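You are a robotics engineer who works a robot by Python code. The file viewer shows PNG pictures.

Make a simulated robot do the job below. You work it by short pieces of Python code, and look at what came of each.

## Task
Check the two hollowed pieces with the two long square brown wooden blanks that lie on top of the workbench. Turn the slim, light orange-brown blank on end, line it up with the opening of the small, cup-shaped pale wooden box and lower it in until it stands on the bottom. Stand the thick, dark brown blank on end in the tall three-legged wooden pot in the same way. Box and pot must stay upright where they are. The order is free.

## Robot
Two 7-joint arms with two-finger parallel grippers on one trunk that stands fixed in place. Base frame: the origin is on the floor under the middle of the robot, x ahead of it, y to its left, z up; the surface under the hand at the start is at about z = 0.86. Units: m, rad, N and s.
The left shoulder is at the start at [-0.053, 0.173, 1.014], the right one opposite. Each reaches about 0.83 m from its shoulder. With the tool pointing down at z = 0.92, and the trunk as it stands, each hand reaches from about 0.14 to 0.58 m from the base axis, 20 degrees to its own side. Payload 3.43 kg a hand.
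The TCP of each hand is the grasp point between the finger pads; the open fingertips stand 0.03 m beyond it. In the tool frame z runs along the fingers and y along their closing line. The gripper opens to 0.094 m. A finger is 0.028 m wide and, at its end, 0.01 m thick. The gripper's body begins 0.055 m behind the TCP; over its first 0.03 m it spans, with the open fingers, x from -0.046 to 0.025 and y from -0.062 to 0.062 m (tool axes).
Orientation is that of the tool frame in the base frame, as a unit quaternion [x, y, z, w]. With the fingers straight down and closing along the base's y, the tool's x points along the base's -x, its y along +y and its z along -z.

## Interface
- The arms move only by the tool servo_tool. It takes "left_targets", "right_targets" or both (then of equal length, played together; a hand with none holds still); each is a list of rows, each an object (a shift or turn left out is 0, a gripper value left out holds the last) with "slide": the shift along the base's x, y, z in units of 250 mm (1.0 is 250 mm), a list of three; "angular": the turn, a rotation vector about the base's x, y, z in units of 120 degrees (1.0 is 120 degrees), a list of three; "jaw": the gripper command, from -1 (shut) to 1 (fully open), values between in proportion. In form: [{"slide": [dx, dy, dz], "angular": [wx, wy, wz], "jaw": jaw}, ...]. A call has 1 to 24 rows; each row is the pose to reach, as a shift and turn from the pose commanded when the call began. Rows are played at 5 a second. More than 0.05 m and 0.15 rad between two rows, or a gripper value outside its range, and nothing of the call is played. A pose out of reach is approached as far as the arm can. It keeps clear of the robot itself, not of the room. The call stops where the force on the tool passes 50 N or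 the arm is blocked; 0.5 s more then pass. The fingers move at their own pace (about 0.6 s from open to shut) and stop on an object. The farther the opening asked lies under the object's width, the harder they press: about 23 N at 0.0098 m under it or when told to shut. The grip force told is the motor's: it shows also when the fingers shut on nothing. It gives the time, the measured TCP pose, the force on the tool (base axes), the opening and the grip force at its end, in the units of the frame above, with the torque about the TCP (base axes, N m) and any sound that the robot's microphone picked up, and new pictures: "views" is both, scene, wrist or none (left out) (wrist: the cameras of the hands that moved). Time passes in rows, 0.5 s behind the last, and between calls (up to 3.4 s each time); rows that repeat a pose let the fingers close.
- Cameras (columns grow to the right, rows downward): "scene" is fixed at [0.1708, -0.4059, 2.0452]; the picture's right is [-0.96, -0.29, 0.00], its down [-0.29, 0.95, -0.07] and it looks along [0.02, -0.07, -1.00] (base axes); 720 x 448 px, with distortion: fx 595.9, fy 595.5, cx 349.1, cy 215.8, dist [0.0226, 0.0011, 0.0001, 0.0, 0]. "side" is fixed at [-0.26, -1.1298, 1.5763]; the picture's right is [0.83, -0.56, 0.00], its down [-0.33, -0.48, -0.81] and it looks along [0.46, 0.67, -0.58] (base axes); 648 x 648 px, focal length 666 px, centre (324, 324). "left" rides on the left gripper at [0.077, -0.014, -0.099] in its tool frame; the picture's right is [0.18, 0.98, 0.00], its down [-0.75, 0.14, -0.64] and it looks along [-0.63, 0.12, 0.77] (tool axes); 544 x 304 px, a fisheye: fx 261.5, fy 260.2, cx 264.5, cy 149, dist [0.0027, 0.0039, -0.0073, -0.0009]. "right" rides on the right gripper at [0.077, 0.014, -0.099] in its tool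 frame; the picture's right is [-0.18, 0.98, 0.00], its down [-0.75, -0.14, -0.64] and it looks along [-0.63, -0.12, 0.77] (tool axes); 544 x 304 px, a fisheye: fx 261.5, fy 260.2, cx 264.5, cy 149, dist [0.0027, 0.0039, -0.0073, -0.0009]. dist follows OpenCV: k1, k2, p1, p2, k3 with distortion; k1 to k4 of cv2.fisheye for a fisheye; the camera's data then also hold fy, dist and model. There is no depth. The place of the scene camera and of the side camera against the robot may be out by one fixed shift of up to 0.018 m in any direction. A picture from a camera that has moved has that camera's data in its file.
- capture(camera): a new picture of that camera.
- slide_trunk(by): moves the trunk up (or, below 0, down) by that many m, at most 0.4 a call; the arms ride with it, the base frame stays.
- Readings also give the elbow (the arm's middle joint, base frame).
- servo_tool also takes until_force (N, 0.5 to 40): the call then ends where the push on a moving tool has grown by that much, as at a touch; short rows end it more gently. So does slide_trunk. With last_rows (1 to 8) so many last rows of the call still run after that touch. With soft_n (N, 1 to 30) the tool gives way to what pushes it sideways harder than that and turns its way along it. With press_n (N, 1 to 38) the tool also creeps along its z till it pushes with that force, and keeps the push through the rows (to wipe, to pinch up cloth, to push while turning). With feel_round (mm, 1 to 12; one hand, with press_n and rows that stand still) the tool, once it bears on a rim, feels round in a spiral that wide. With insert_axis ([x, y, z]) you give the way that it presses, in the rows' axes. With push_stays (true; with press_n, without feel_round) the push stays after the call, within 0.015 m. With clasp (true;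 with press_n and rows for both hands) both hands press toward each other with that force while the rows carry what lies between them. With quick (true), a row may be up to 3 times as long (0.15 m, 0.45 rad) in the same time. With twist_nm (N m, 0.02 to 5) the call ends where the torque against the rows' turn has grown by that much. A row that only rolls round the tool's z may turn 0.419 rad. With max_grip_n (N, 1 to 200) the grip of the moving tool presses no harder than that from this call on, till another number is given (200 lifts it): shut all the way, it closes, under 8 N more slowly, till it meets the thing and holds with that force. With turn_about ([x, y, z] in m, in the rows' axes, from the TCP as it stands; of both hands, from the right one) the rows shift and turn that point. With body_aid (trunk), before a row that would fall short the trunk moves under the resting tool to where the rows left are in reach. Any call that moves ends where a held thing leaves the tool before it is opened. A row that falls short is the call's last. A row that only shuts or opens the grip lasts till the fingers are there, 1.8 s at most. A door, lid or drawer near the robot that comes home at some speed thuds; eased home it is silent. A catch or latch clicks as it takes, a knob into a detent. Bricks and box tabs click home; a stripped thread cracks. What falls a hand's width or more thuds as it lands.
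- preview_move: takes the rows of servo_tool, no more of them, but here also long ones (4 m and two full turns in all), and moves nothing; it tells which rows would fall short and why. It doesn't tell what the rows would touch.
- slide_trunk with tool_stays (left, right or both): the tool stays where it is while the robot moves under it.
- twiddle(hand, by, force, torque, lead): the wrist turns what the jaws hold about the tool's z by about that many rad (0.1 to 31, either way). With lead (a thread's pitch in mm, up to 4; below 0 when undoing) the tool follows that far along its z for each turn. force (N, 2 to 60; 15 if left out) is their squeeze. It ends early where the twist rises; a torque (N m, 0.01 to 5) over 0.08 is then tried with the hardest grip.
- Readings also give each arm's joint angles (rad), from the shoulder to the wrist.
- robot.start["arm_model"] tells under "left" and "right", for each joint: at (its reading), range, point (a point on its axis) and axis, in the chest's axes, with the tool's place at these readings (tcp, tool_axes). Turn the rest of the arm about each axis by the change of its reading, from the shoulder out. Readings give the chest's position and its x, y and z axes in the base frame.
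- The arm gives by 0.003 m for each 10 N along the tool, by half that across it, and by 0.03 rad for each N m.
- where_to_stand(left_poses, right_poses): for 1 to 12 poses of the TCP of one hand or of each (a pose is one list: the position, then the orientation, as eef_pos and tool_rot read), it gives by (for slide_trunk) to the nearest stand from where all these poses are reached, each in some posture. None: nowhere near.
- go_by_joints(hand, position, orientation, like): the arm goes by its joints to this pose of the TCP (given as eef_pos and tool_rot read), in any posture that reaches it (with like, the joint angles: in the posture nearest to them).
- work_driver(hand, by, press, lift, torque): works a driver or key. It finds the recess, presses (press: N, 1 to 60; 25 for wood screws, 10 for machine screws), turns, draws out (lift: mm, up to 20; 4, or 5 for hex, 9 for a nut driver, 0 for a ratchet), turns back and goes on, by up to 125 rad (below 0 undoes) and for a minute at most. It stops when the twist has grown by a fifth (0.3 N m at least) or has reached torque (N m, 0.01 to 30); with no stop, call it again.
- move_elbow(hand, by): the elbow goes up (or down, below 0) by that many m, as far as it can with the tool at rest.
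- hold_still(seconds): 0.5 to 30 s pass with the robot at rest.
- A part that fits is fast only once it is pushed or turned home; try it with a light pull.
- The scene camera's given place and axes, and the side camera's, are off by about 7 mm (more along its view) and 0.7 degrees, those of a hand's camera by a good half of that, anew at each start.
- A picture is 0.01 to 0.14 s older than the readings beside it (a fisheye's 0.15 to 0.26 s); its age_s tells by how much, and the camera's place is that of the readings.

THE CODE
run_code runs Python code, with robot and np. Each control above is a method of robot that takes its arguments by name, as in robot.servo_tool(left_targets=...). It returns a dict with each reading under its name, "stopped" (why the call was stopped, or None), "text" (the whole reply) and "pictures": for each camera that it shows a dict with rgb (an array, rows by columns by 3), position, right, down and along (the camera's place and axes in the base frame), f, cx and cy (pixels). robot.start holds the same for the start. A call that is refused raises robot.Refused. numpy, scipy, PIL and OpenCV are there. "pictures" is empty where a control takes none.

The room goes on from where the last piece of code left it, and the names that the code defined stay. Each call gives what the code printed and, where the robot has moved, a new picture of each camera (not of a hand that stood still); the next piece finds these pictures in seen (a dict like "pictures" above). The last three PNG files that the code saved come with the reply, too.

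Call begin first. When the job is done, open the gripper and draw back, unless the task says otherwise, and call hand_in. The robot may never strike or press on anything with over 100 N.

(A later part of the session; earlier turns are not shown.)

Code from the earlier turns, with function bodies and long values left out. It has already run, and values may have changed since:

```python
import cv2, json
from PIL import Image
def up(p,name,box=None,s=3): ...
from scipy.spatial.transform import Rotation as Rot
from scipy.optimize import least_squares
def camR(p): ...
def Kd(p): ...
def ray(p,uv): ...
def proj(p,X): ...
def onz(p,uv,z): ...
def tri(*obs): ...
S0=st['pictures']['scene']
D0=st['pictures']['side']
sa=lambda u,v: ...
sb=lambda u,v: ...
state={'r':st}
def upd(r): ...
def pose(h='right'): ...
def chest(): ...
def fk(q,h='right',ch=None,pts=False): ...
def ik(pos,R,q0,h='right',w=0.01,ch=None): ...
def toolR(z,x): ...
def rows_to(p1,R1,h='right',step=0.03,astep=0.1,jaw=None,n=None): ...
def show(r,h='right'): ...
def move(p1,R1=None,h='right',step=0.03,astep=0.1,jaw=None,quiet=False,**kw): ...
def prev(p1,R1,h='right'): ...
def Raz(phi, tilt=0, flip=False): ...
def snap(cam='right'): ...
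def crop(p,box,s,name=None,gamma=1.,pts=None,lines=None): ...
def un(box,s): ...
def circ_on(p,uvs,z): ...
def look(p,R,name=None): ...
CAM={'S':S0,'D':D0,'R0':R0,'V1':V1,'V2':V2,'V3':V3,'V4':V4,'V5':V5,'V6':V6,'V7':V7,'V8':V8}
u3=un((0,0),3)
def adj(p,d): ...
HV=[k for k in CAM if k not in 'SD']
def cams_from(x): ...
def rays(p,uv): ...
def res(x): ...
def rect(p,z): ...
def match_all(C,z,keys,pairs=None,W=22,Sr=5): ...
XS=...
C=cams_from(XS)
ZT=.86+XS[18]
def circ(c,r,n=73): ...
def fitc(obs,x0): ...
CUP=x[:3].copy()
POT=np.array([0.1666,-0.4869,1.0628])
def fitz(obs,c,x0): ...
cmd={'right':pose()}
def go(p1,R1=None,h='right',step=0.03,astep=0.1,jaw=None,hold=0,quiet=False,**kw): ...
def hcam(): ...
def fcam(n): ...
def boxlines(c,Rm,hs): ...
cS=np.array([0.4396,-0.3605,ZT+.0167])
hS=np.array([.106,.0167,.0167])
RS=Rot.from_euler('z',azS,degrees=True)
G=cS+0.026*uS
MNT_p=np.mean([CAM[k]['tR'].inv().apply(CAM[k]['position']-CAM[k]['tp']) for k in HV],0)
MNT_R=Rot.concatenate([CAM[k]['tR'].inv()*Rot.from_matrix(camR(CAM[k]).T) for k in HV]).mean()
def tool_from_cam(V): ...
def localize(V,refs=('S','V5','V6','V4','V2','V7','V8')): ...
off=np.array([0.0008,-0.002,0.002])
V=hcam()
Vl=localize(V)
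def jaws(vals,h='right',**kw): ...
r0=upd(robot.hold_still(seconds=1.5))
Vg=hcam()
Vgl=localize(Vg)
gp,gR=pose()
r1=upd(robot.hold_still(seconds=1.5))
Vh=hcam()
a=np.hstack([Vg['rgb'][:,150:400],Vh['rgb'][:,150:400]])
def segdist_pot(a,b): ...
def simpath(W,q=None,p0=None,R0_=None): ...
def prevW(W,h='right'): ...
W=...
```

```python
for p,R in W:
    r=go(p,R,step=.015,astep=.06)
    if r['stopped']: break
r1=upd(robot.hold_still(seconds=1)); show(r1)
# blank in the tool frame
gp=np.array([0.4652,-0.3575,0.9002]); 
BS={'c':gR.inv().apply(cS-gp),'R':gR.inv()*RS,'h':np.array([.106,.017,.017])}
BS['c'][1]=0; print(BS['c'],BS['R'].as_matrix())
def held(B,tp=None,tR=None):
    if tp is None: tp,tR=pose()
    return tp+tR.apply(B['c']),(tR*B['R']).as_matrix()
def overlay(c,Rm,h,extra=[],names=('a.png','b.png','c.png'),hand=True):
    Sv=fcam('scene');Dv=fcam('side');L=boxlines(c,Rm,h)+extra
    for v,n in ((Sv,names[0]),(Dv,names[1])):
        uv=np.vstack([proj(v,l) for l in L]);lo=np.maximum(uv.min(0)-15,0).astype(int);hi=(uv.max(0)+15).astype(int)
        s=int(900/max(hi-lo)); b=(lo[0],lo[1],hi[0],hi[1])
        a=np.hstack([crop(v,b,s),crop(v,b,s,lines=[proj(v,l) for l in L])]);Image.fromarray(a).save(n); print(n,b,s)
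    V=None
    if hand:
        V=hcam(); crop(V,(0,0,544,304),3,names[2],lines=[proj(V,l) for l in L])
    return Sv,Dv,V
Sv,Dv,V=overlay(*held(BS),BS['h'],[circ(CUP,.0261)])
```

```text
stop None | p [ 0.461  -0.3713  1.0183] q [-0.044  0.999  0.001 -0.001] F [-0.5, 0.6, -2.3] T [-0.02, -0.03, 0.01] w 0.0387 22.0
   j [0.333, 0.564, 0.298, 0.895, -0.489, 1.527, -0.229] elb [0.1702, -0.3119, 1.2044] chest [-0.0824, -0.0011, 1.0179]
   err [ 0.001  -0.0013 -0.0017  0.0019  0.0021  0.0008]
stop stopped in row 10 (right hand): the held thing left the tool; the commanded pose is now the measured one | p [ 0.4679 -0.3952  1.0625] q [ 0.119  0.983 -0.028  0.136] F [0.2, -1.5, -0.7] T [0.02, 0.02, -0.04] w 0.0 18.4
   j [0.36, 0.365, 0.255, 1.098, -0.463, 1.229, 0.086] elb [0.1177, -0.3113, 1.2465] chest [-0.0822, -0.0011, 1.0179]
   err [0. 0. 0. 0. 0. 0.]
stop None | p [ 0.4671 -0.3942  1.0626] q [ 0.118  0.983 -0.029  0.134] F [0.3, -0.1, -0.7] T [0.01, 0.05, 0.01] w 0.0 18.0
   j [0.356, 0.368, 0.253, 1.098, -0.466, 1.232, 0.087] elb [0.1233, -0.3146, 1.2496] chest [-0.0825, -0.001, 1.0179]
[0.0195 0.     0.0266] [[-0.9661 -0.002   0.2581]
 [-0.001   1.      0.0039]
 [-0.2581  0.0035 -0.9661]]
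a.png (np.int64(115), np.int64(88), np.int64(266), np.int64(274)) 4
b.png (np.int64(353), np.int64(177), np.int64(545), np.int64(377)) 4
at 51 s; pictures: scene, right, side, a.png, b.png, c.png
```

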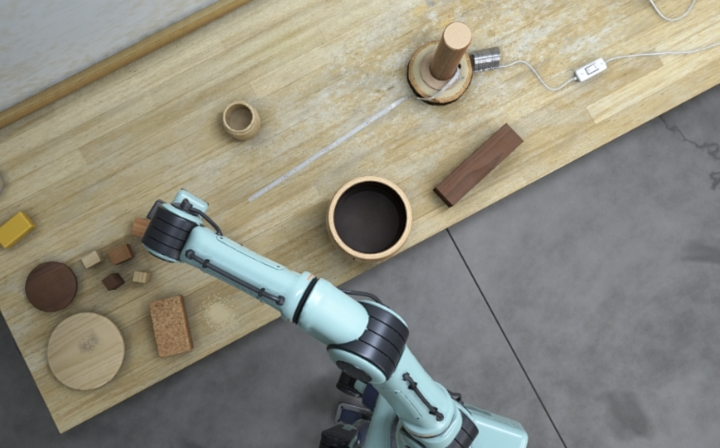

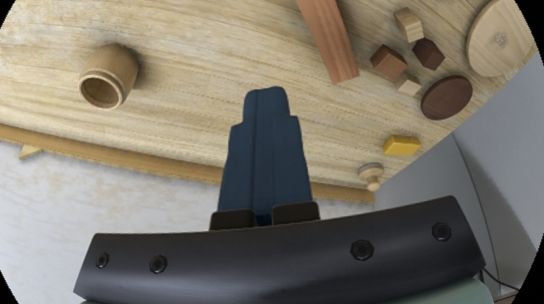

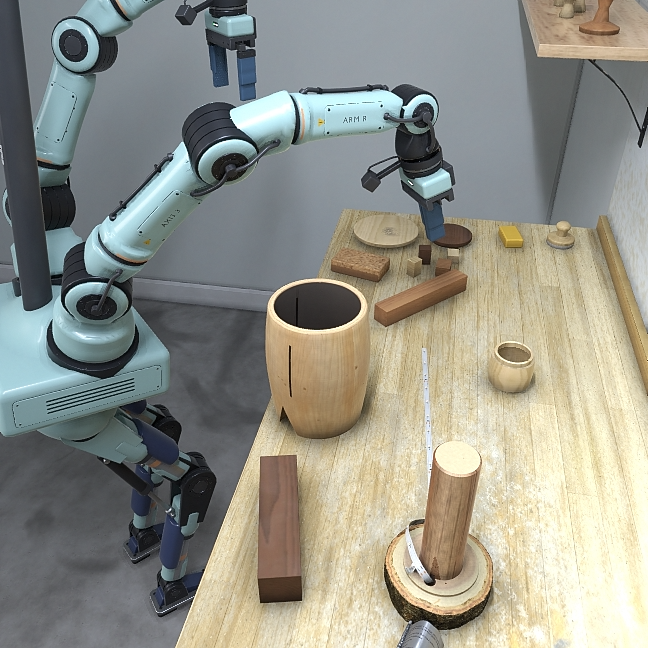

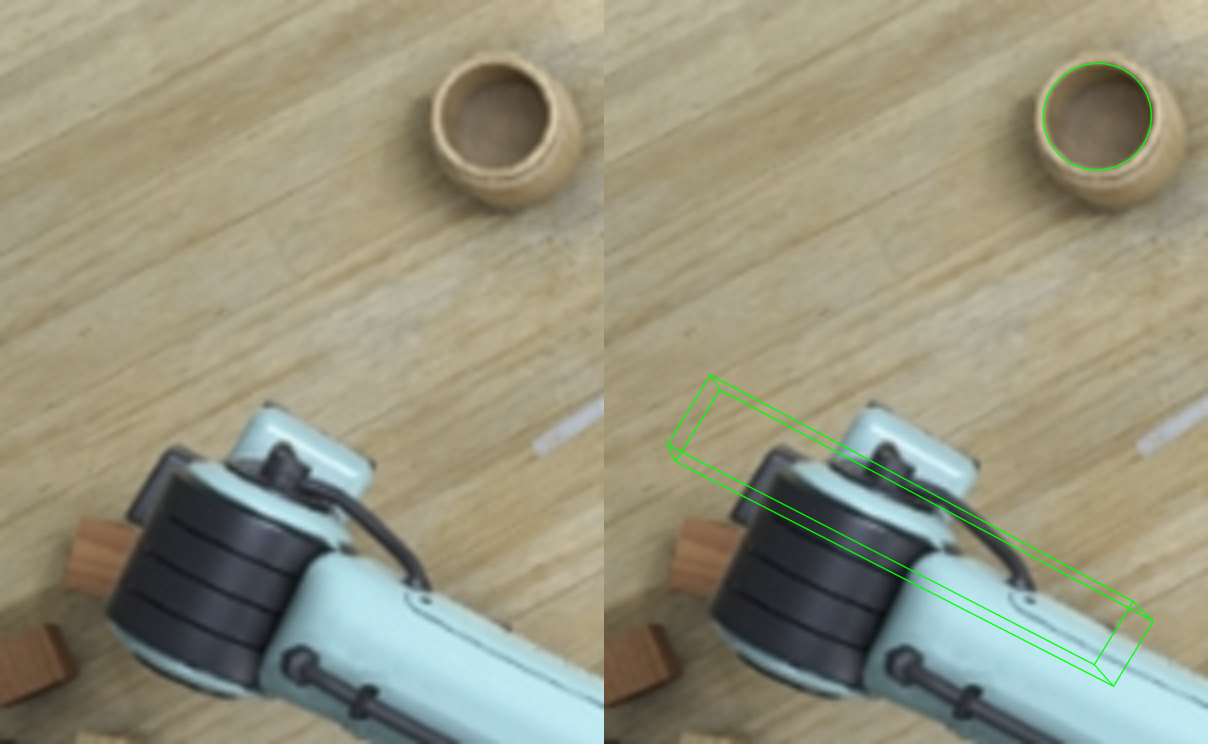

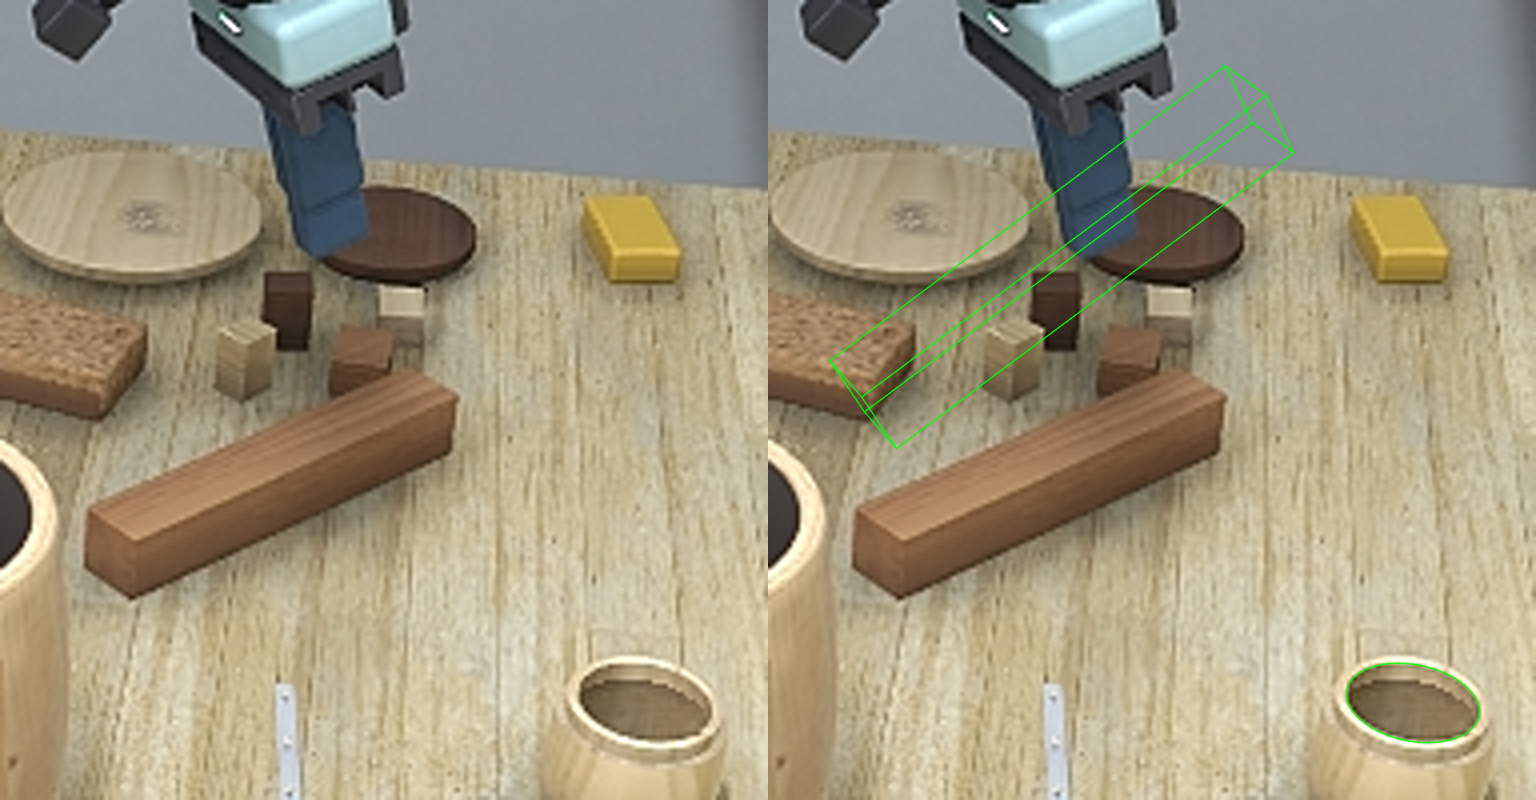

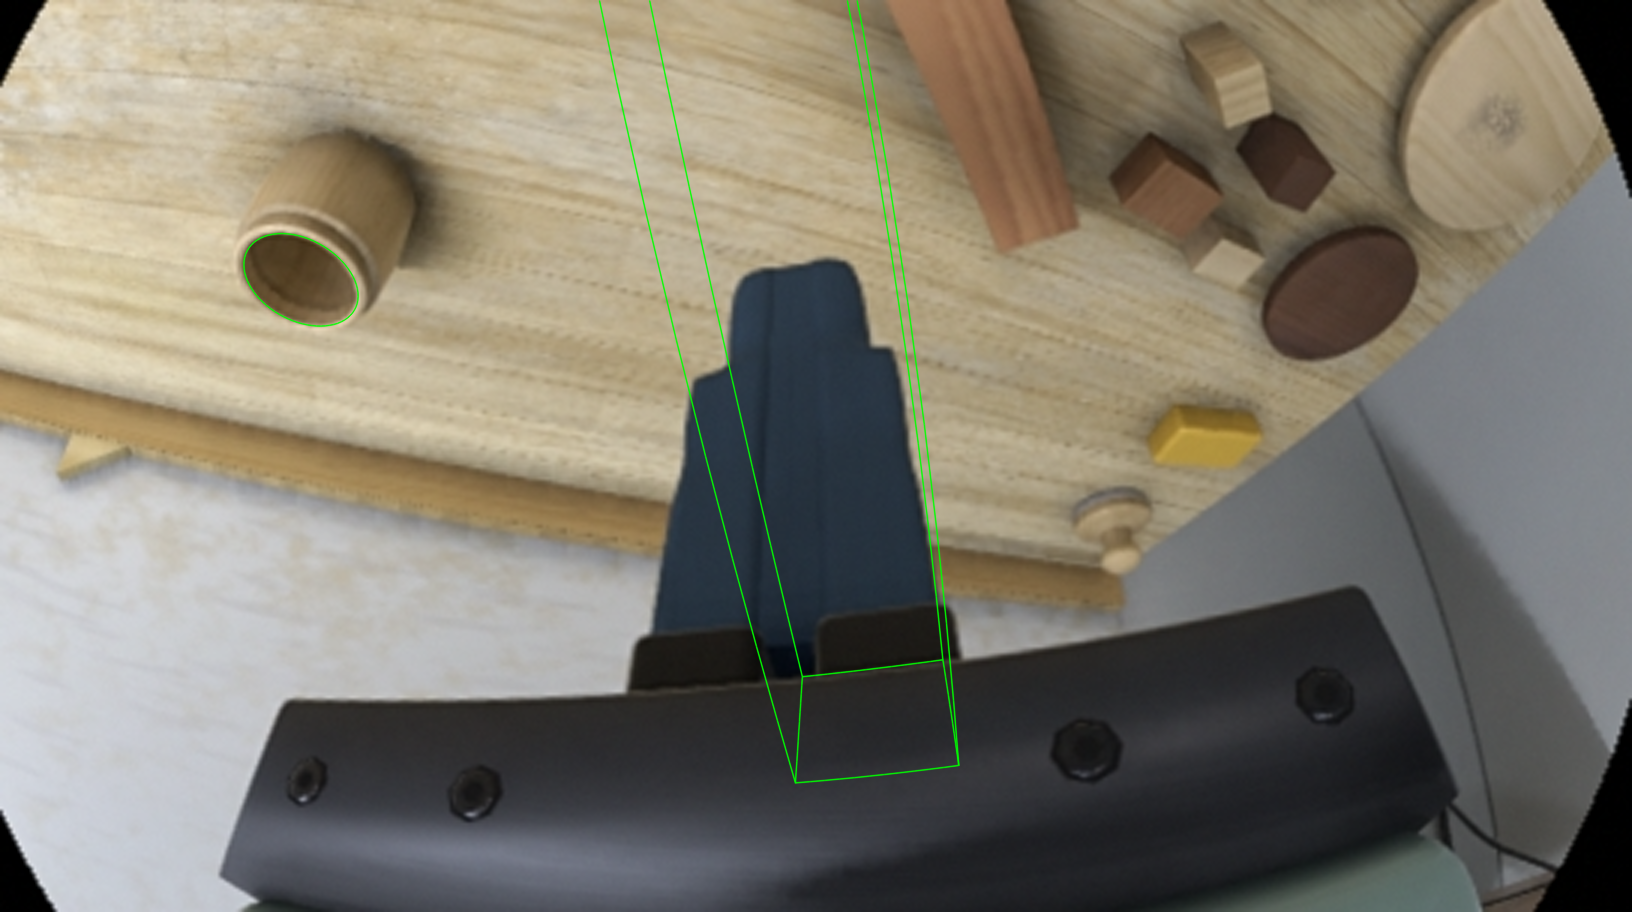

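```python
print(r['text'])
FI=[]
for j in (-.6,-.2,.4,1):
    rr=jaws([j]*4); robot.hold_still(seconds=.5); FI.append((rr['right_grip_width'],hcam()))
go([.36,-.26,1.14],Raz(0,-5),hold=2)
S1=fcam('scene');D1=fcam('side');V9=hcam()
b=(20,190,300,400)
Image.fromarray(np.vstack([np.hstack([crop(S0,(20,200,180,320),5),crop(S1,(20,200,180,320),5)]),np.hstack([crop(D0,(325,210,485,330),5),crop(D1,(325,210,485,330),5)])])).save('a.png')
Image.fromarray(np.vstack([crop(FI[i][1],(160,70,400,230),5,gamma=.6) for i in (0,1)])).save('b.png')
crop(V9,(0,0,544,304),3,'c.png',gamma=.7)
```

```text
time: 50.3
left_eef_pos: [0.2965, -0.019, 1.2509]
left_tool_rot: [0.0, 1.0, 0.0, 0.0]
left_ft_force: [0.2, 0.5, -0.2]
left_torque: [0.02, -0.01, 0.0]
left_grip_width: 0.0941
left_gripper_force: 0.0
left_joint angles: [-1.044, 0.469, -0.326, 0.833, -0.223, 1.99, 0.641]
left_elbow: [0.086, 0.1304, 1.3023]
right_eef_pos: [0.4679, -0.3952, 1.0625]
right_tool_rot: [0.119, 0.983, -0.028, 0.136]
right_ft_force: [0.2, -1.5, -0.7]
right_torque: [0.02, 0.02, -0.04]
right_grip_width: 0.0
right_gripper_force: 18.4
right_joint angles: [0.36, 0.365, 0.255, 1.098, -0.463, 1.229, 0.086]
right_elbow: [0.1177, -0.3113, 1.2465]
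right joints allow a turn about the tool's z of: [2.967, -3.142]
trunk travel left (down, up): [-0.289, 0.046]
chest position: [-0.0822, -0.0011, 1.0179]
chest axes: [[0.9909, 0.0, -0.1348], [0.0, 1.0, 0.0001], [0.1348, -0.0001, 0.9909]]
stopped in row 10 (right hand): the held thing left the tool; the commanded pose is now the measured one
stop None | p [ 0.467  -0.3941  1.0626] q [ 0.118  0.983 -0.029  0.134] F [-0.4, -1.0, 0.3] T [0.0, -0.02, -0.02] w 0.0189 0.1
   j [0.356, 0.368, 0.253, 1.098, -0.466, 1.232, 0.087] elb [0.1233, -0.3146, 1.2496] chest [-0.0825, -0.001, 1.0179]
stop None | p [ 0.4671 -0.3942  1.0626] q [ 0.118  0.983 -0.029  0.134] F [0.3, 0.4, 0.1] T [-0.01, -0.02, 0.0] w 0.0385 0.0
   j [0.356, 0.368, 0.253, 1.098, -0.466, 1.232, 0.087] elb [0.1233, -0.3146, 1.2496] chest [-0.0825, -0.001, 1.0179]
stop None | p [ 0.4671 -0.3942  1.0626] q [ 0.118  0.983 -0.029  0.134] F [0.2, -0.1, -1.2] T [-0.03, 0.01, 0.01] w 0.0662 0.0
   j [0.356, 0.368, 0.253, 1.098, -0.466, 1.232, 0.087] elb [0.1233, -0.3146, 1.2496] chest [-0.0825, -0.001, 1.0179]
stop None | p [ 0.4671 -0.3942  1.0626] q [ 0.118  0.983 -0.029  0.134] F [-0.3, -0.6, -0.4] T [0.0, -0.01, 0.0] w 0.094 0.0
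   j [0.356, 0.368, 0.253, 1.098, -0.466, 1.232, 0.087] elb [0.1233, -0.3146, 1.2496] chest [-0.0825, -0.001, 1.0179]
stop None | p [ 0.359  -0.2605  1.1398] q [ 0.     0.999 -0.004 -0.045] F [0.0, 0.2, 0.1] T [0.01, 0.01, 0.01] w 0.094 0.1
   j [0.134, 0.202, 0.347, 1.222, -0.433, 1.742, 0.127] elb [0.0817, -0.2771, 1.2849] chest [-0.0825, -0.0009, 1.0179]
   err [-0.001  -0.0005 -0.0002 -0.008   0.0028  0.0003]
at 60 s; pictures: scene, right, side, a.png, b.png, c.png
```

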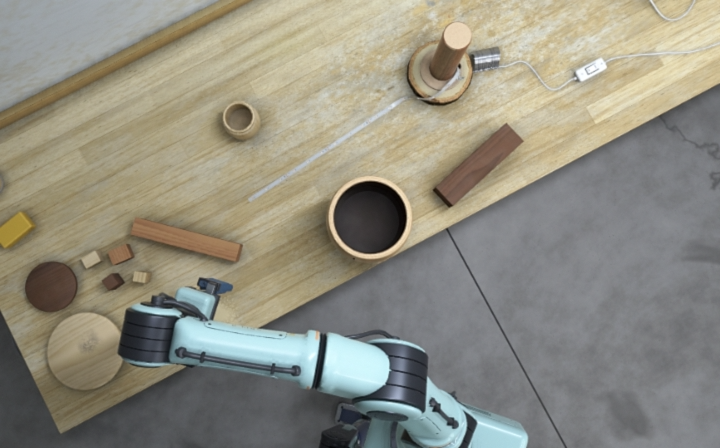

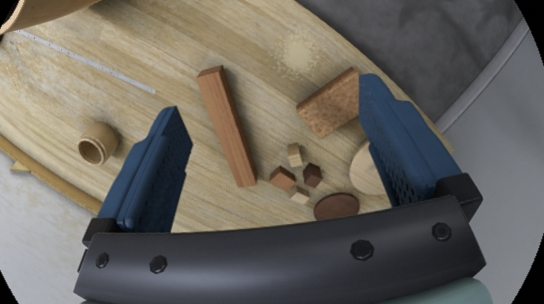

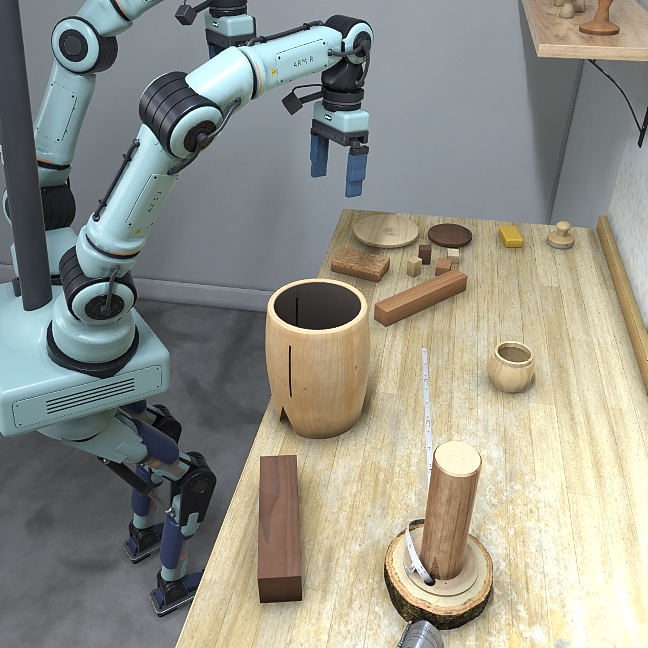

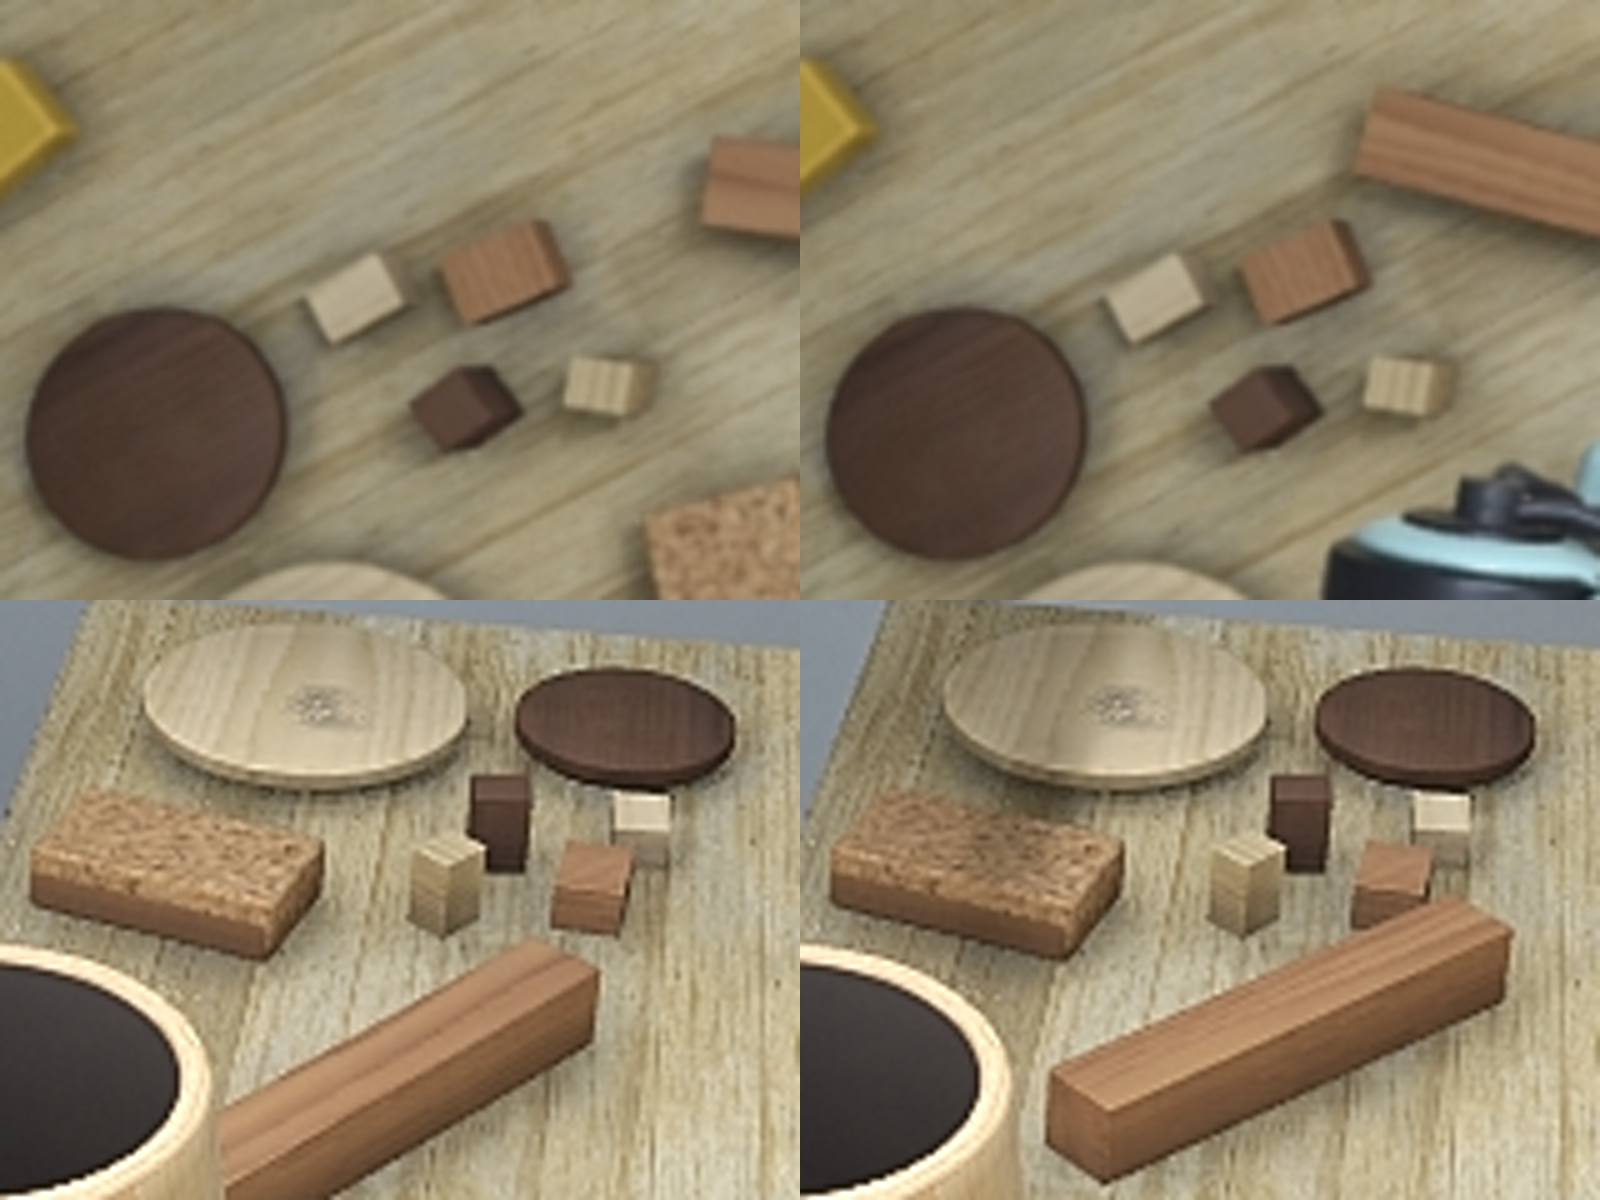

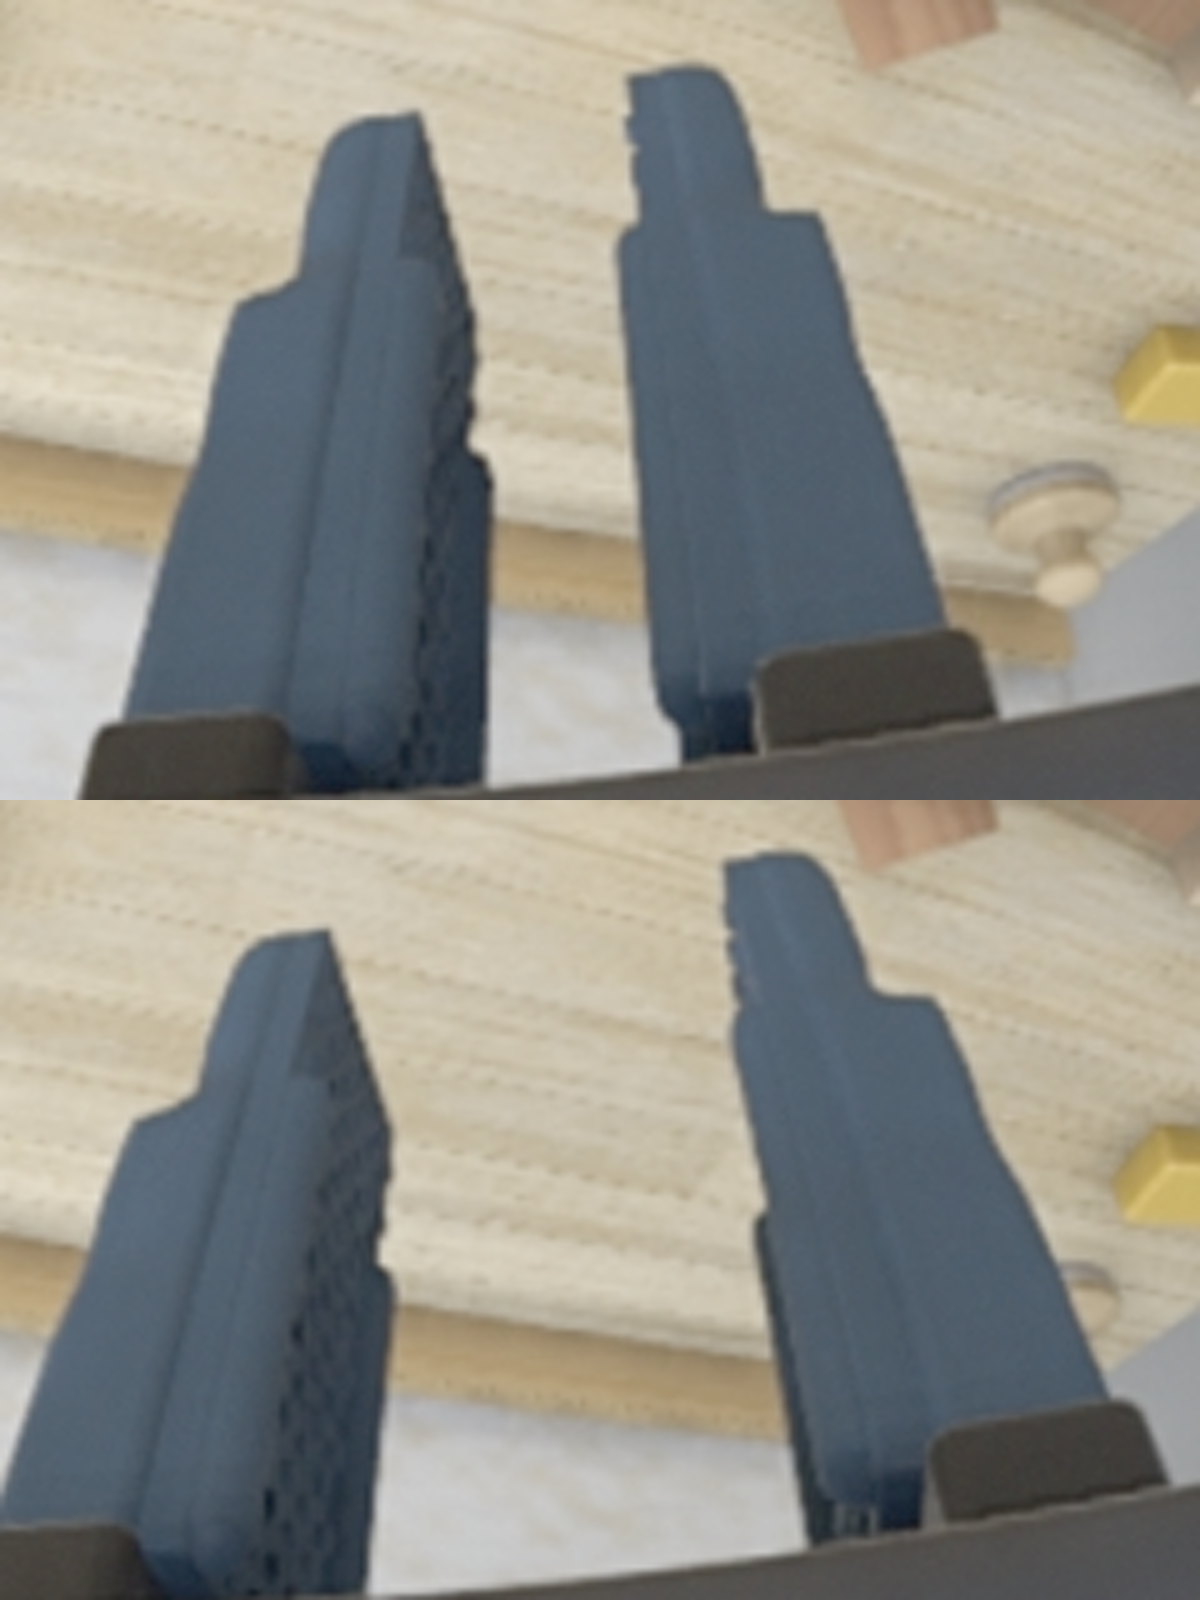

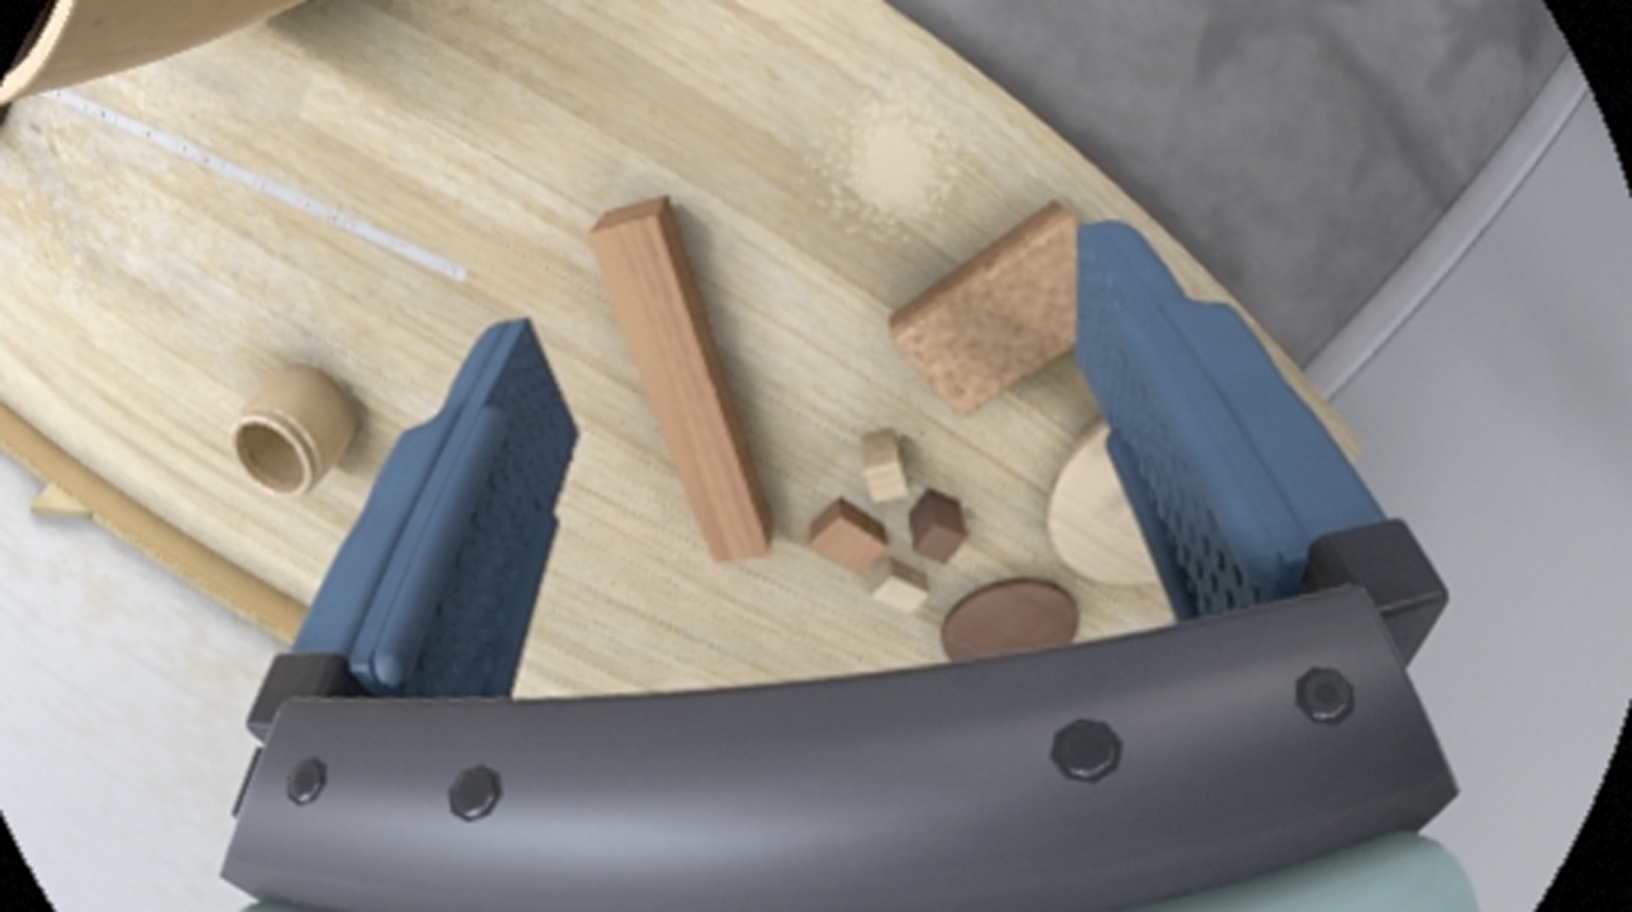

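```python
uf=un((160,70),5)
Vt=dict(V9); tpc,tRc=tool_from_cam(V9)
Vt['position']=tRc.inv().apply(V9['position']-tpc)
for k in('right','down','along'): Vt[k]=tRc.inv().apply(V9[k])
print(Vt['position'])
def fing(obs,sgn):
    o=[]
    for w,uv in obs:
        c=dict(Vt);c['position']=Vt['position']-np.array([0,sgn*w/2,0]);o.append((c,uv))
    return tri(*o)
ws=(.0189,.0385,.094)
print('L tip',fing(zip(ws,[uf(417,110),uf(330,130),u3(527,319)]),-1))
print('R tip',fing(zip(ws,[uf(627,76),uf(724,62),u3(1078,228)]),1))
print('L rib',fing(zip(ws,[uf(437,262),uf(327,278),u3(499,408)]),-1))
print('R rib',fing(zip(ws,[uf(618,238),uf(735,215),u3(1118,312)]),1))
print('L far rib',fing(zip(ws,[uf(487,462),uf(390,473),u3(557,518)]),-1))
print('L far tip',fing(zip(ws,[uf(475,315),uf(390,330),u3(579,434)]),-1))
def onx(uv,x):
    o,v=ray(Vt,uv); return o+v*(x-o[0])/v[0]
for nm,uv,x in [('Ltip',uf(330,130),.014),('Rtip',uf(724,62),.014),('Lrib',uf(327,278),.014),('Rrib',uf(735,215),.014),('Lfar',uf(390,473),-.014),('Lfartip',uf(390,330),-.014),('Lribback',uf(245,740),.014)]: print(nm,onx(uv,x))
V9l=localize(V9)
for uv in [(591,232),(657,215),(716,561),(768,554)]: print(onz(V9l,u3(*uv),.8965))
crop(S1,(120,205,255,275),8,'a.png')
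```

```text
[ 0.0709  0.0118 -0.0883]
L tip (array([ 0.0134, -0.0007,  0.0272]), [0.0003866476535204985, 0.00041037220850148235, 0.00016044053552363683])
R tip (array([0.0131, 0.001 , 0.0278]), [0.00016342560759075668, 0.0001280447988748305, 0.0002401368777096968])
L rib (array([0.0132, 0.0027, 0.0002]), [0.00021305160534610675, 0.00022703925442275557, 0.00010484109331903382])
R rib (array([ 0.0128, -0.0015,  0.0003]), [0.0003133284006779382, 0.0001696462366129277, 0.00016193035339309952])
L far rib (array([-0.0118,  0.0015,  0.0023]), [0.00013145037467128187, 0.00031365363862507866, 0.0003362506010022444])
L far tip (array([-0.0134, -0.0009,  0.028 ]), [0.0004187058446592309, 0.00022519861747568318, 0.0006436108955547475])
Ltip [ 0.014  -0.0192  0.0257]
Rtip [0.014  0.0201 0.0261]
Lrib [ 0.014  -0.0159 -0.001 ]
Rrib [ 0.014   0.0175 -0.0012]
Lfar [-0.014  -0.0184  0.0051]
Lfartip [-0.014  -0.0204  0.0291]
Lribback [ 0.014  -0.0154 -0.0466]
loc n 270
[ 0.3925 -0.3712  0.8965]
[ 0.3914 -0.3383  0.8965]
[ 0.6037 -0.3632  0.8965]
[ 0.6029 -0.3311  0.8965]
at 60 s; pictures: a.png
```

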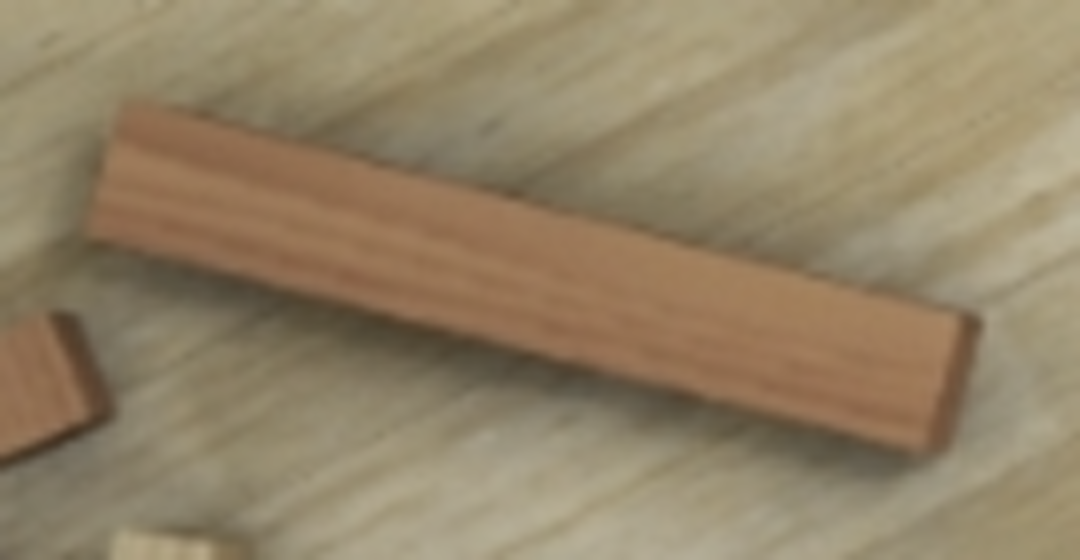

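```python
Pc=np.array([onz(V9l,u3(*uv),.8965) for uv in [(591,232),(657,215),(716,561),(768,554)]])
us=un((120,205),8); Ps=np.array([onz(S1,us(*uv),.8965) for uv in [(962,315),(926,452),(124,98),(86,237)]]); print(Ps)
Pm=(Pc+Ps)/2; dv=Pm[2:].mean(0)-Pm[:2].mean(0); azS=np.degrees(np.arctan2(dv[1],dv[0])); uS=dv/np.linalg.norm(dv)
cS=Pm.mean(0);cS[2]=ZT+.0168; RS=Rot.from_euler('z',azS,degrees=True); hS=np.array([.106,.0168,.0168]); print(cS,azS,np.linalg.norm(dv))
G=cS+.024*uS;G[2]=.9030
go([.47,-.34,1.02],Raz(azS,0),quiet=True)
go(G+[0,0,.045],step=.02,jaw=.5,hold=2)
V=localize(hcam()); tpc,tRc=tool_from_cam(V); print('loc',tpc,(tRc*Raz(azS,0).inv()).as_rotvec())
crop(V,(0,0,544,304),3,'a.png',lines=[proj(V,l) for l in boxlines(cS,RS.as_matrix(),hS)])
```

```text
[[ 0.3923 -0.3736  0.8965]
 [ 0.3905 -0.3393  0.8965]
 [ 0.6042 -0.3643  0.8965]
 [ 0.6023 -0.3293  0.8965]]
[ 0.4975 -0.3513  0.8796] 2.3350335892919585 0.21175290278293962
stop None | p [ 0.5204 -0.3464  0.9479] q [-0.022  1.    -0.004 -0.003] F [-1.0, -0.2, -0.2] T [-0.01, 0.02, -0.02] w 0.0709 0.1
   j [0.227, 0.876, 0.239, 0.548, -0.524, 1.557, -0.192] elb [0.2287, -0.2835, 1.1272] chest [-0.0825, -0.001, 1.0179]
   err [-0.0011  0.0039 -0.0001 -0.0081  0.0058  0.0032]
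loc n 77
loc [ 0.5196 -0.3476  0.9496] [-0.0055  0.0051  0.0026]
at 64 s; pictures: scene, right, side, a.png
```

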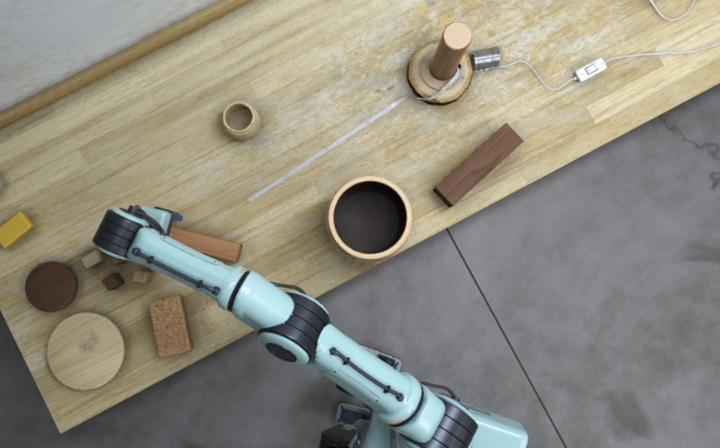

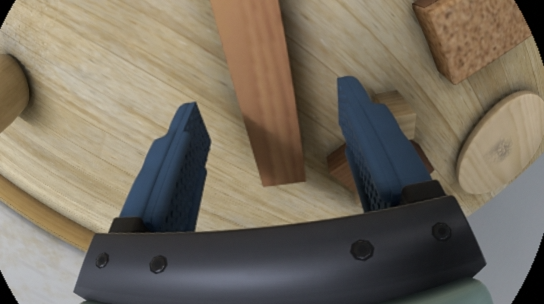

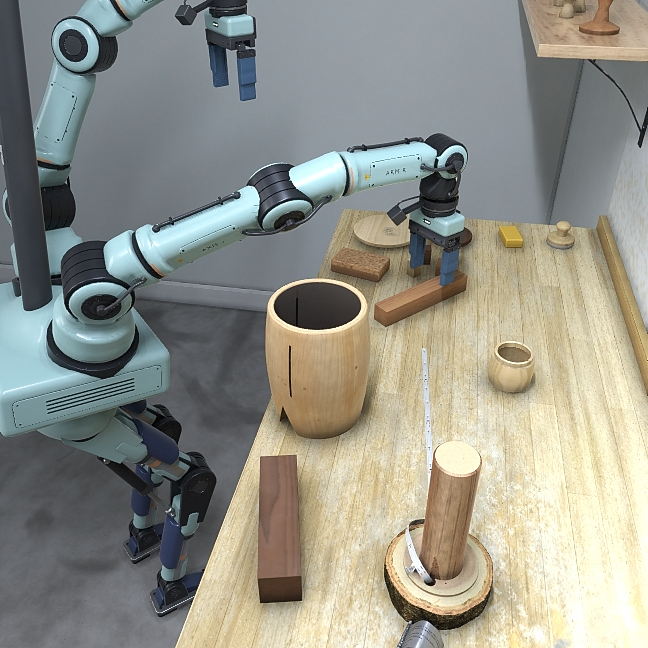

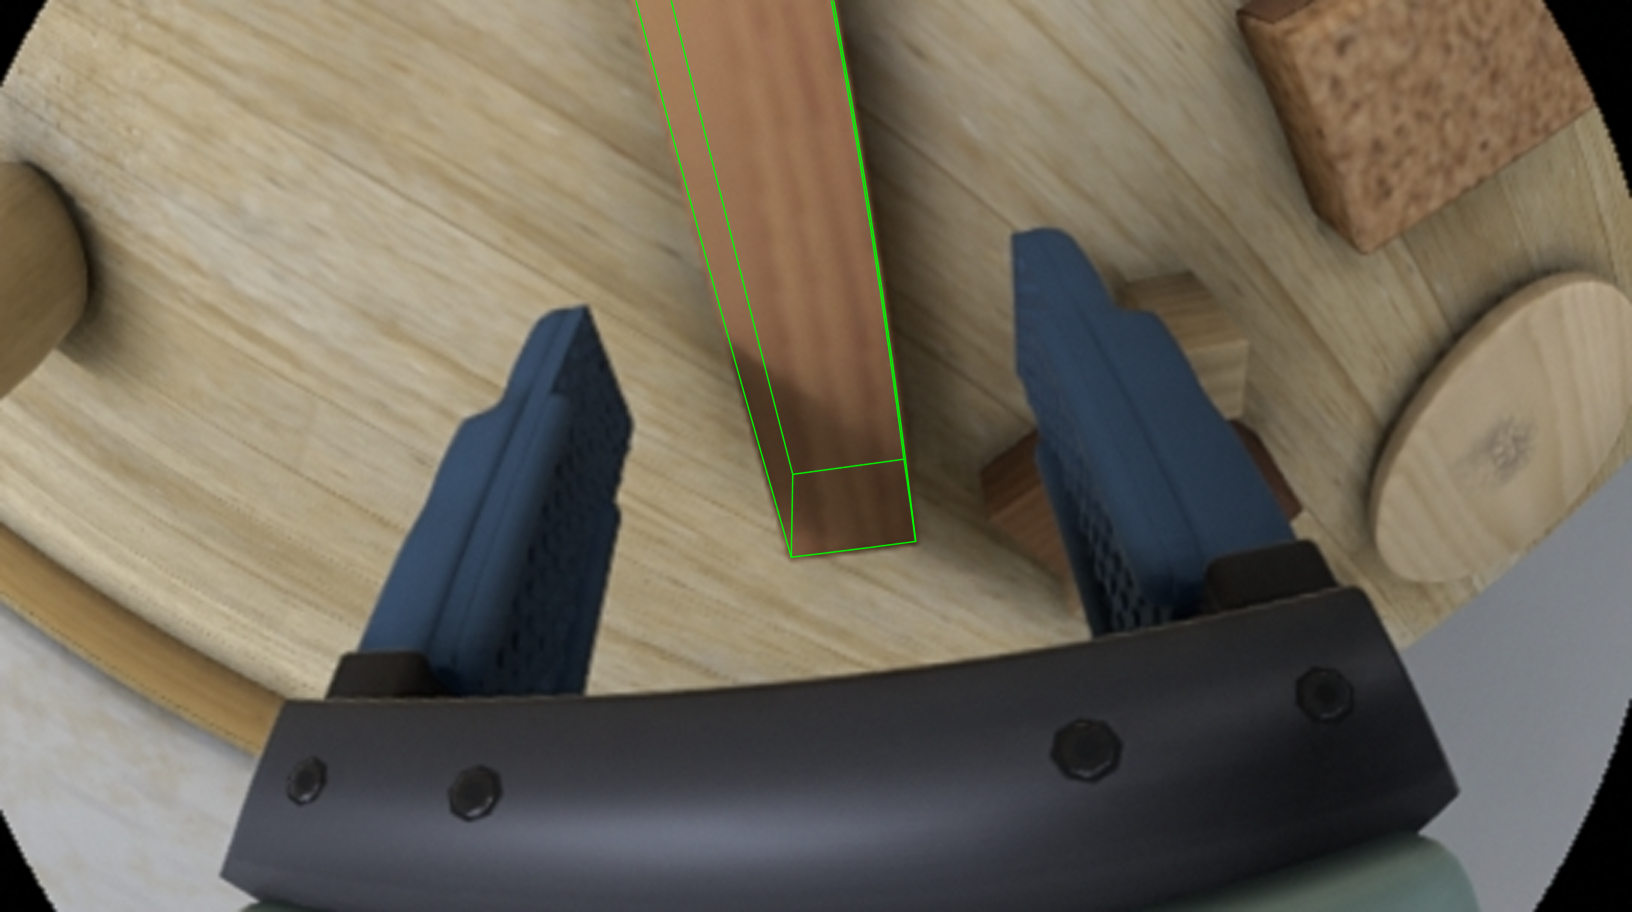

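```python
corrR=Rot.from_rotvec([0.006,-0.005,-0.003]); off=np.array([0.001,-0.002,-0.0005])
go(G+off,corrR*Raz(azS,0),step=.005,until_force=5,jaw=.3)
V=localize(hcam()); tpc,tRc=tool_from_cam(V); print('loc',tpc,(tRc*Raz(azS,0).inv()).as_rotvec(),'G',G)
jaws([.1,0,-.1,-.2,-.3,-.45,-1,-1,-1])
Vg=localize(hcam()); gp,gR=tool_from_cam(Vg); print(gp)
crop(Vg,(120,0,420,260),4,'a.png',gamma=.7,lines=[proj(Vg,l) for l in boxlines(cS,RS.as_matrix(),hS)])
```

```text
stop None | p [ 0.52   -0.3505  0.9044] q [-0.022  1.     0.001  0.   ] F [0.0, 0.1, 0.2] T [0.0, 0.01, 0.0] w 0.061 0.1
   j [0.272, 0.878, 0.237, 0.679, -0.51, 1.421, -0.171] elb [0.2282, -0.2974, 1.1214] chest [-0.0825, -0.001, 1.0179]
   err [-0.0025  0.0018  0.0019 -0.004   0.005   0.0062]
loc n 45
loc [ 0.5203 -0.3504  0.9065] [ 0.0026 -0.0009  0.0053] G [ 0.5215 -0.3503  0.903 ]
stop None | p [ 0.52   -0.3507  0.9044] q [-0.022  1.     0.001  0.   ] F [0.5, 1.0, 0.1] T [-0.03, -0.11, 0.03] w 0.0348 19.7
   j [0.272, 0.878, 0.237, 0.682, -0.51, 1.419, -0.171] elb [0.2282, -0.2974, 1.1214] chest [-0.0825, -0.001, 1.0179]
loc n 43
[ 0.5194 -0.3507  0.9043]
at 69 s; pictures: scene, right, side, a.png
```

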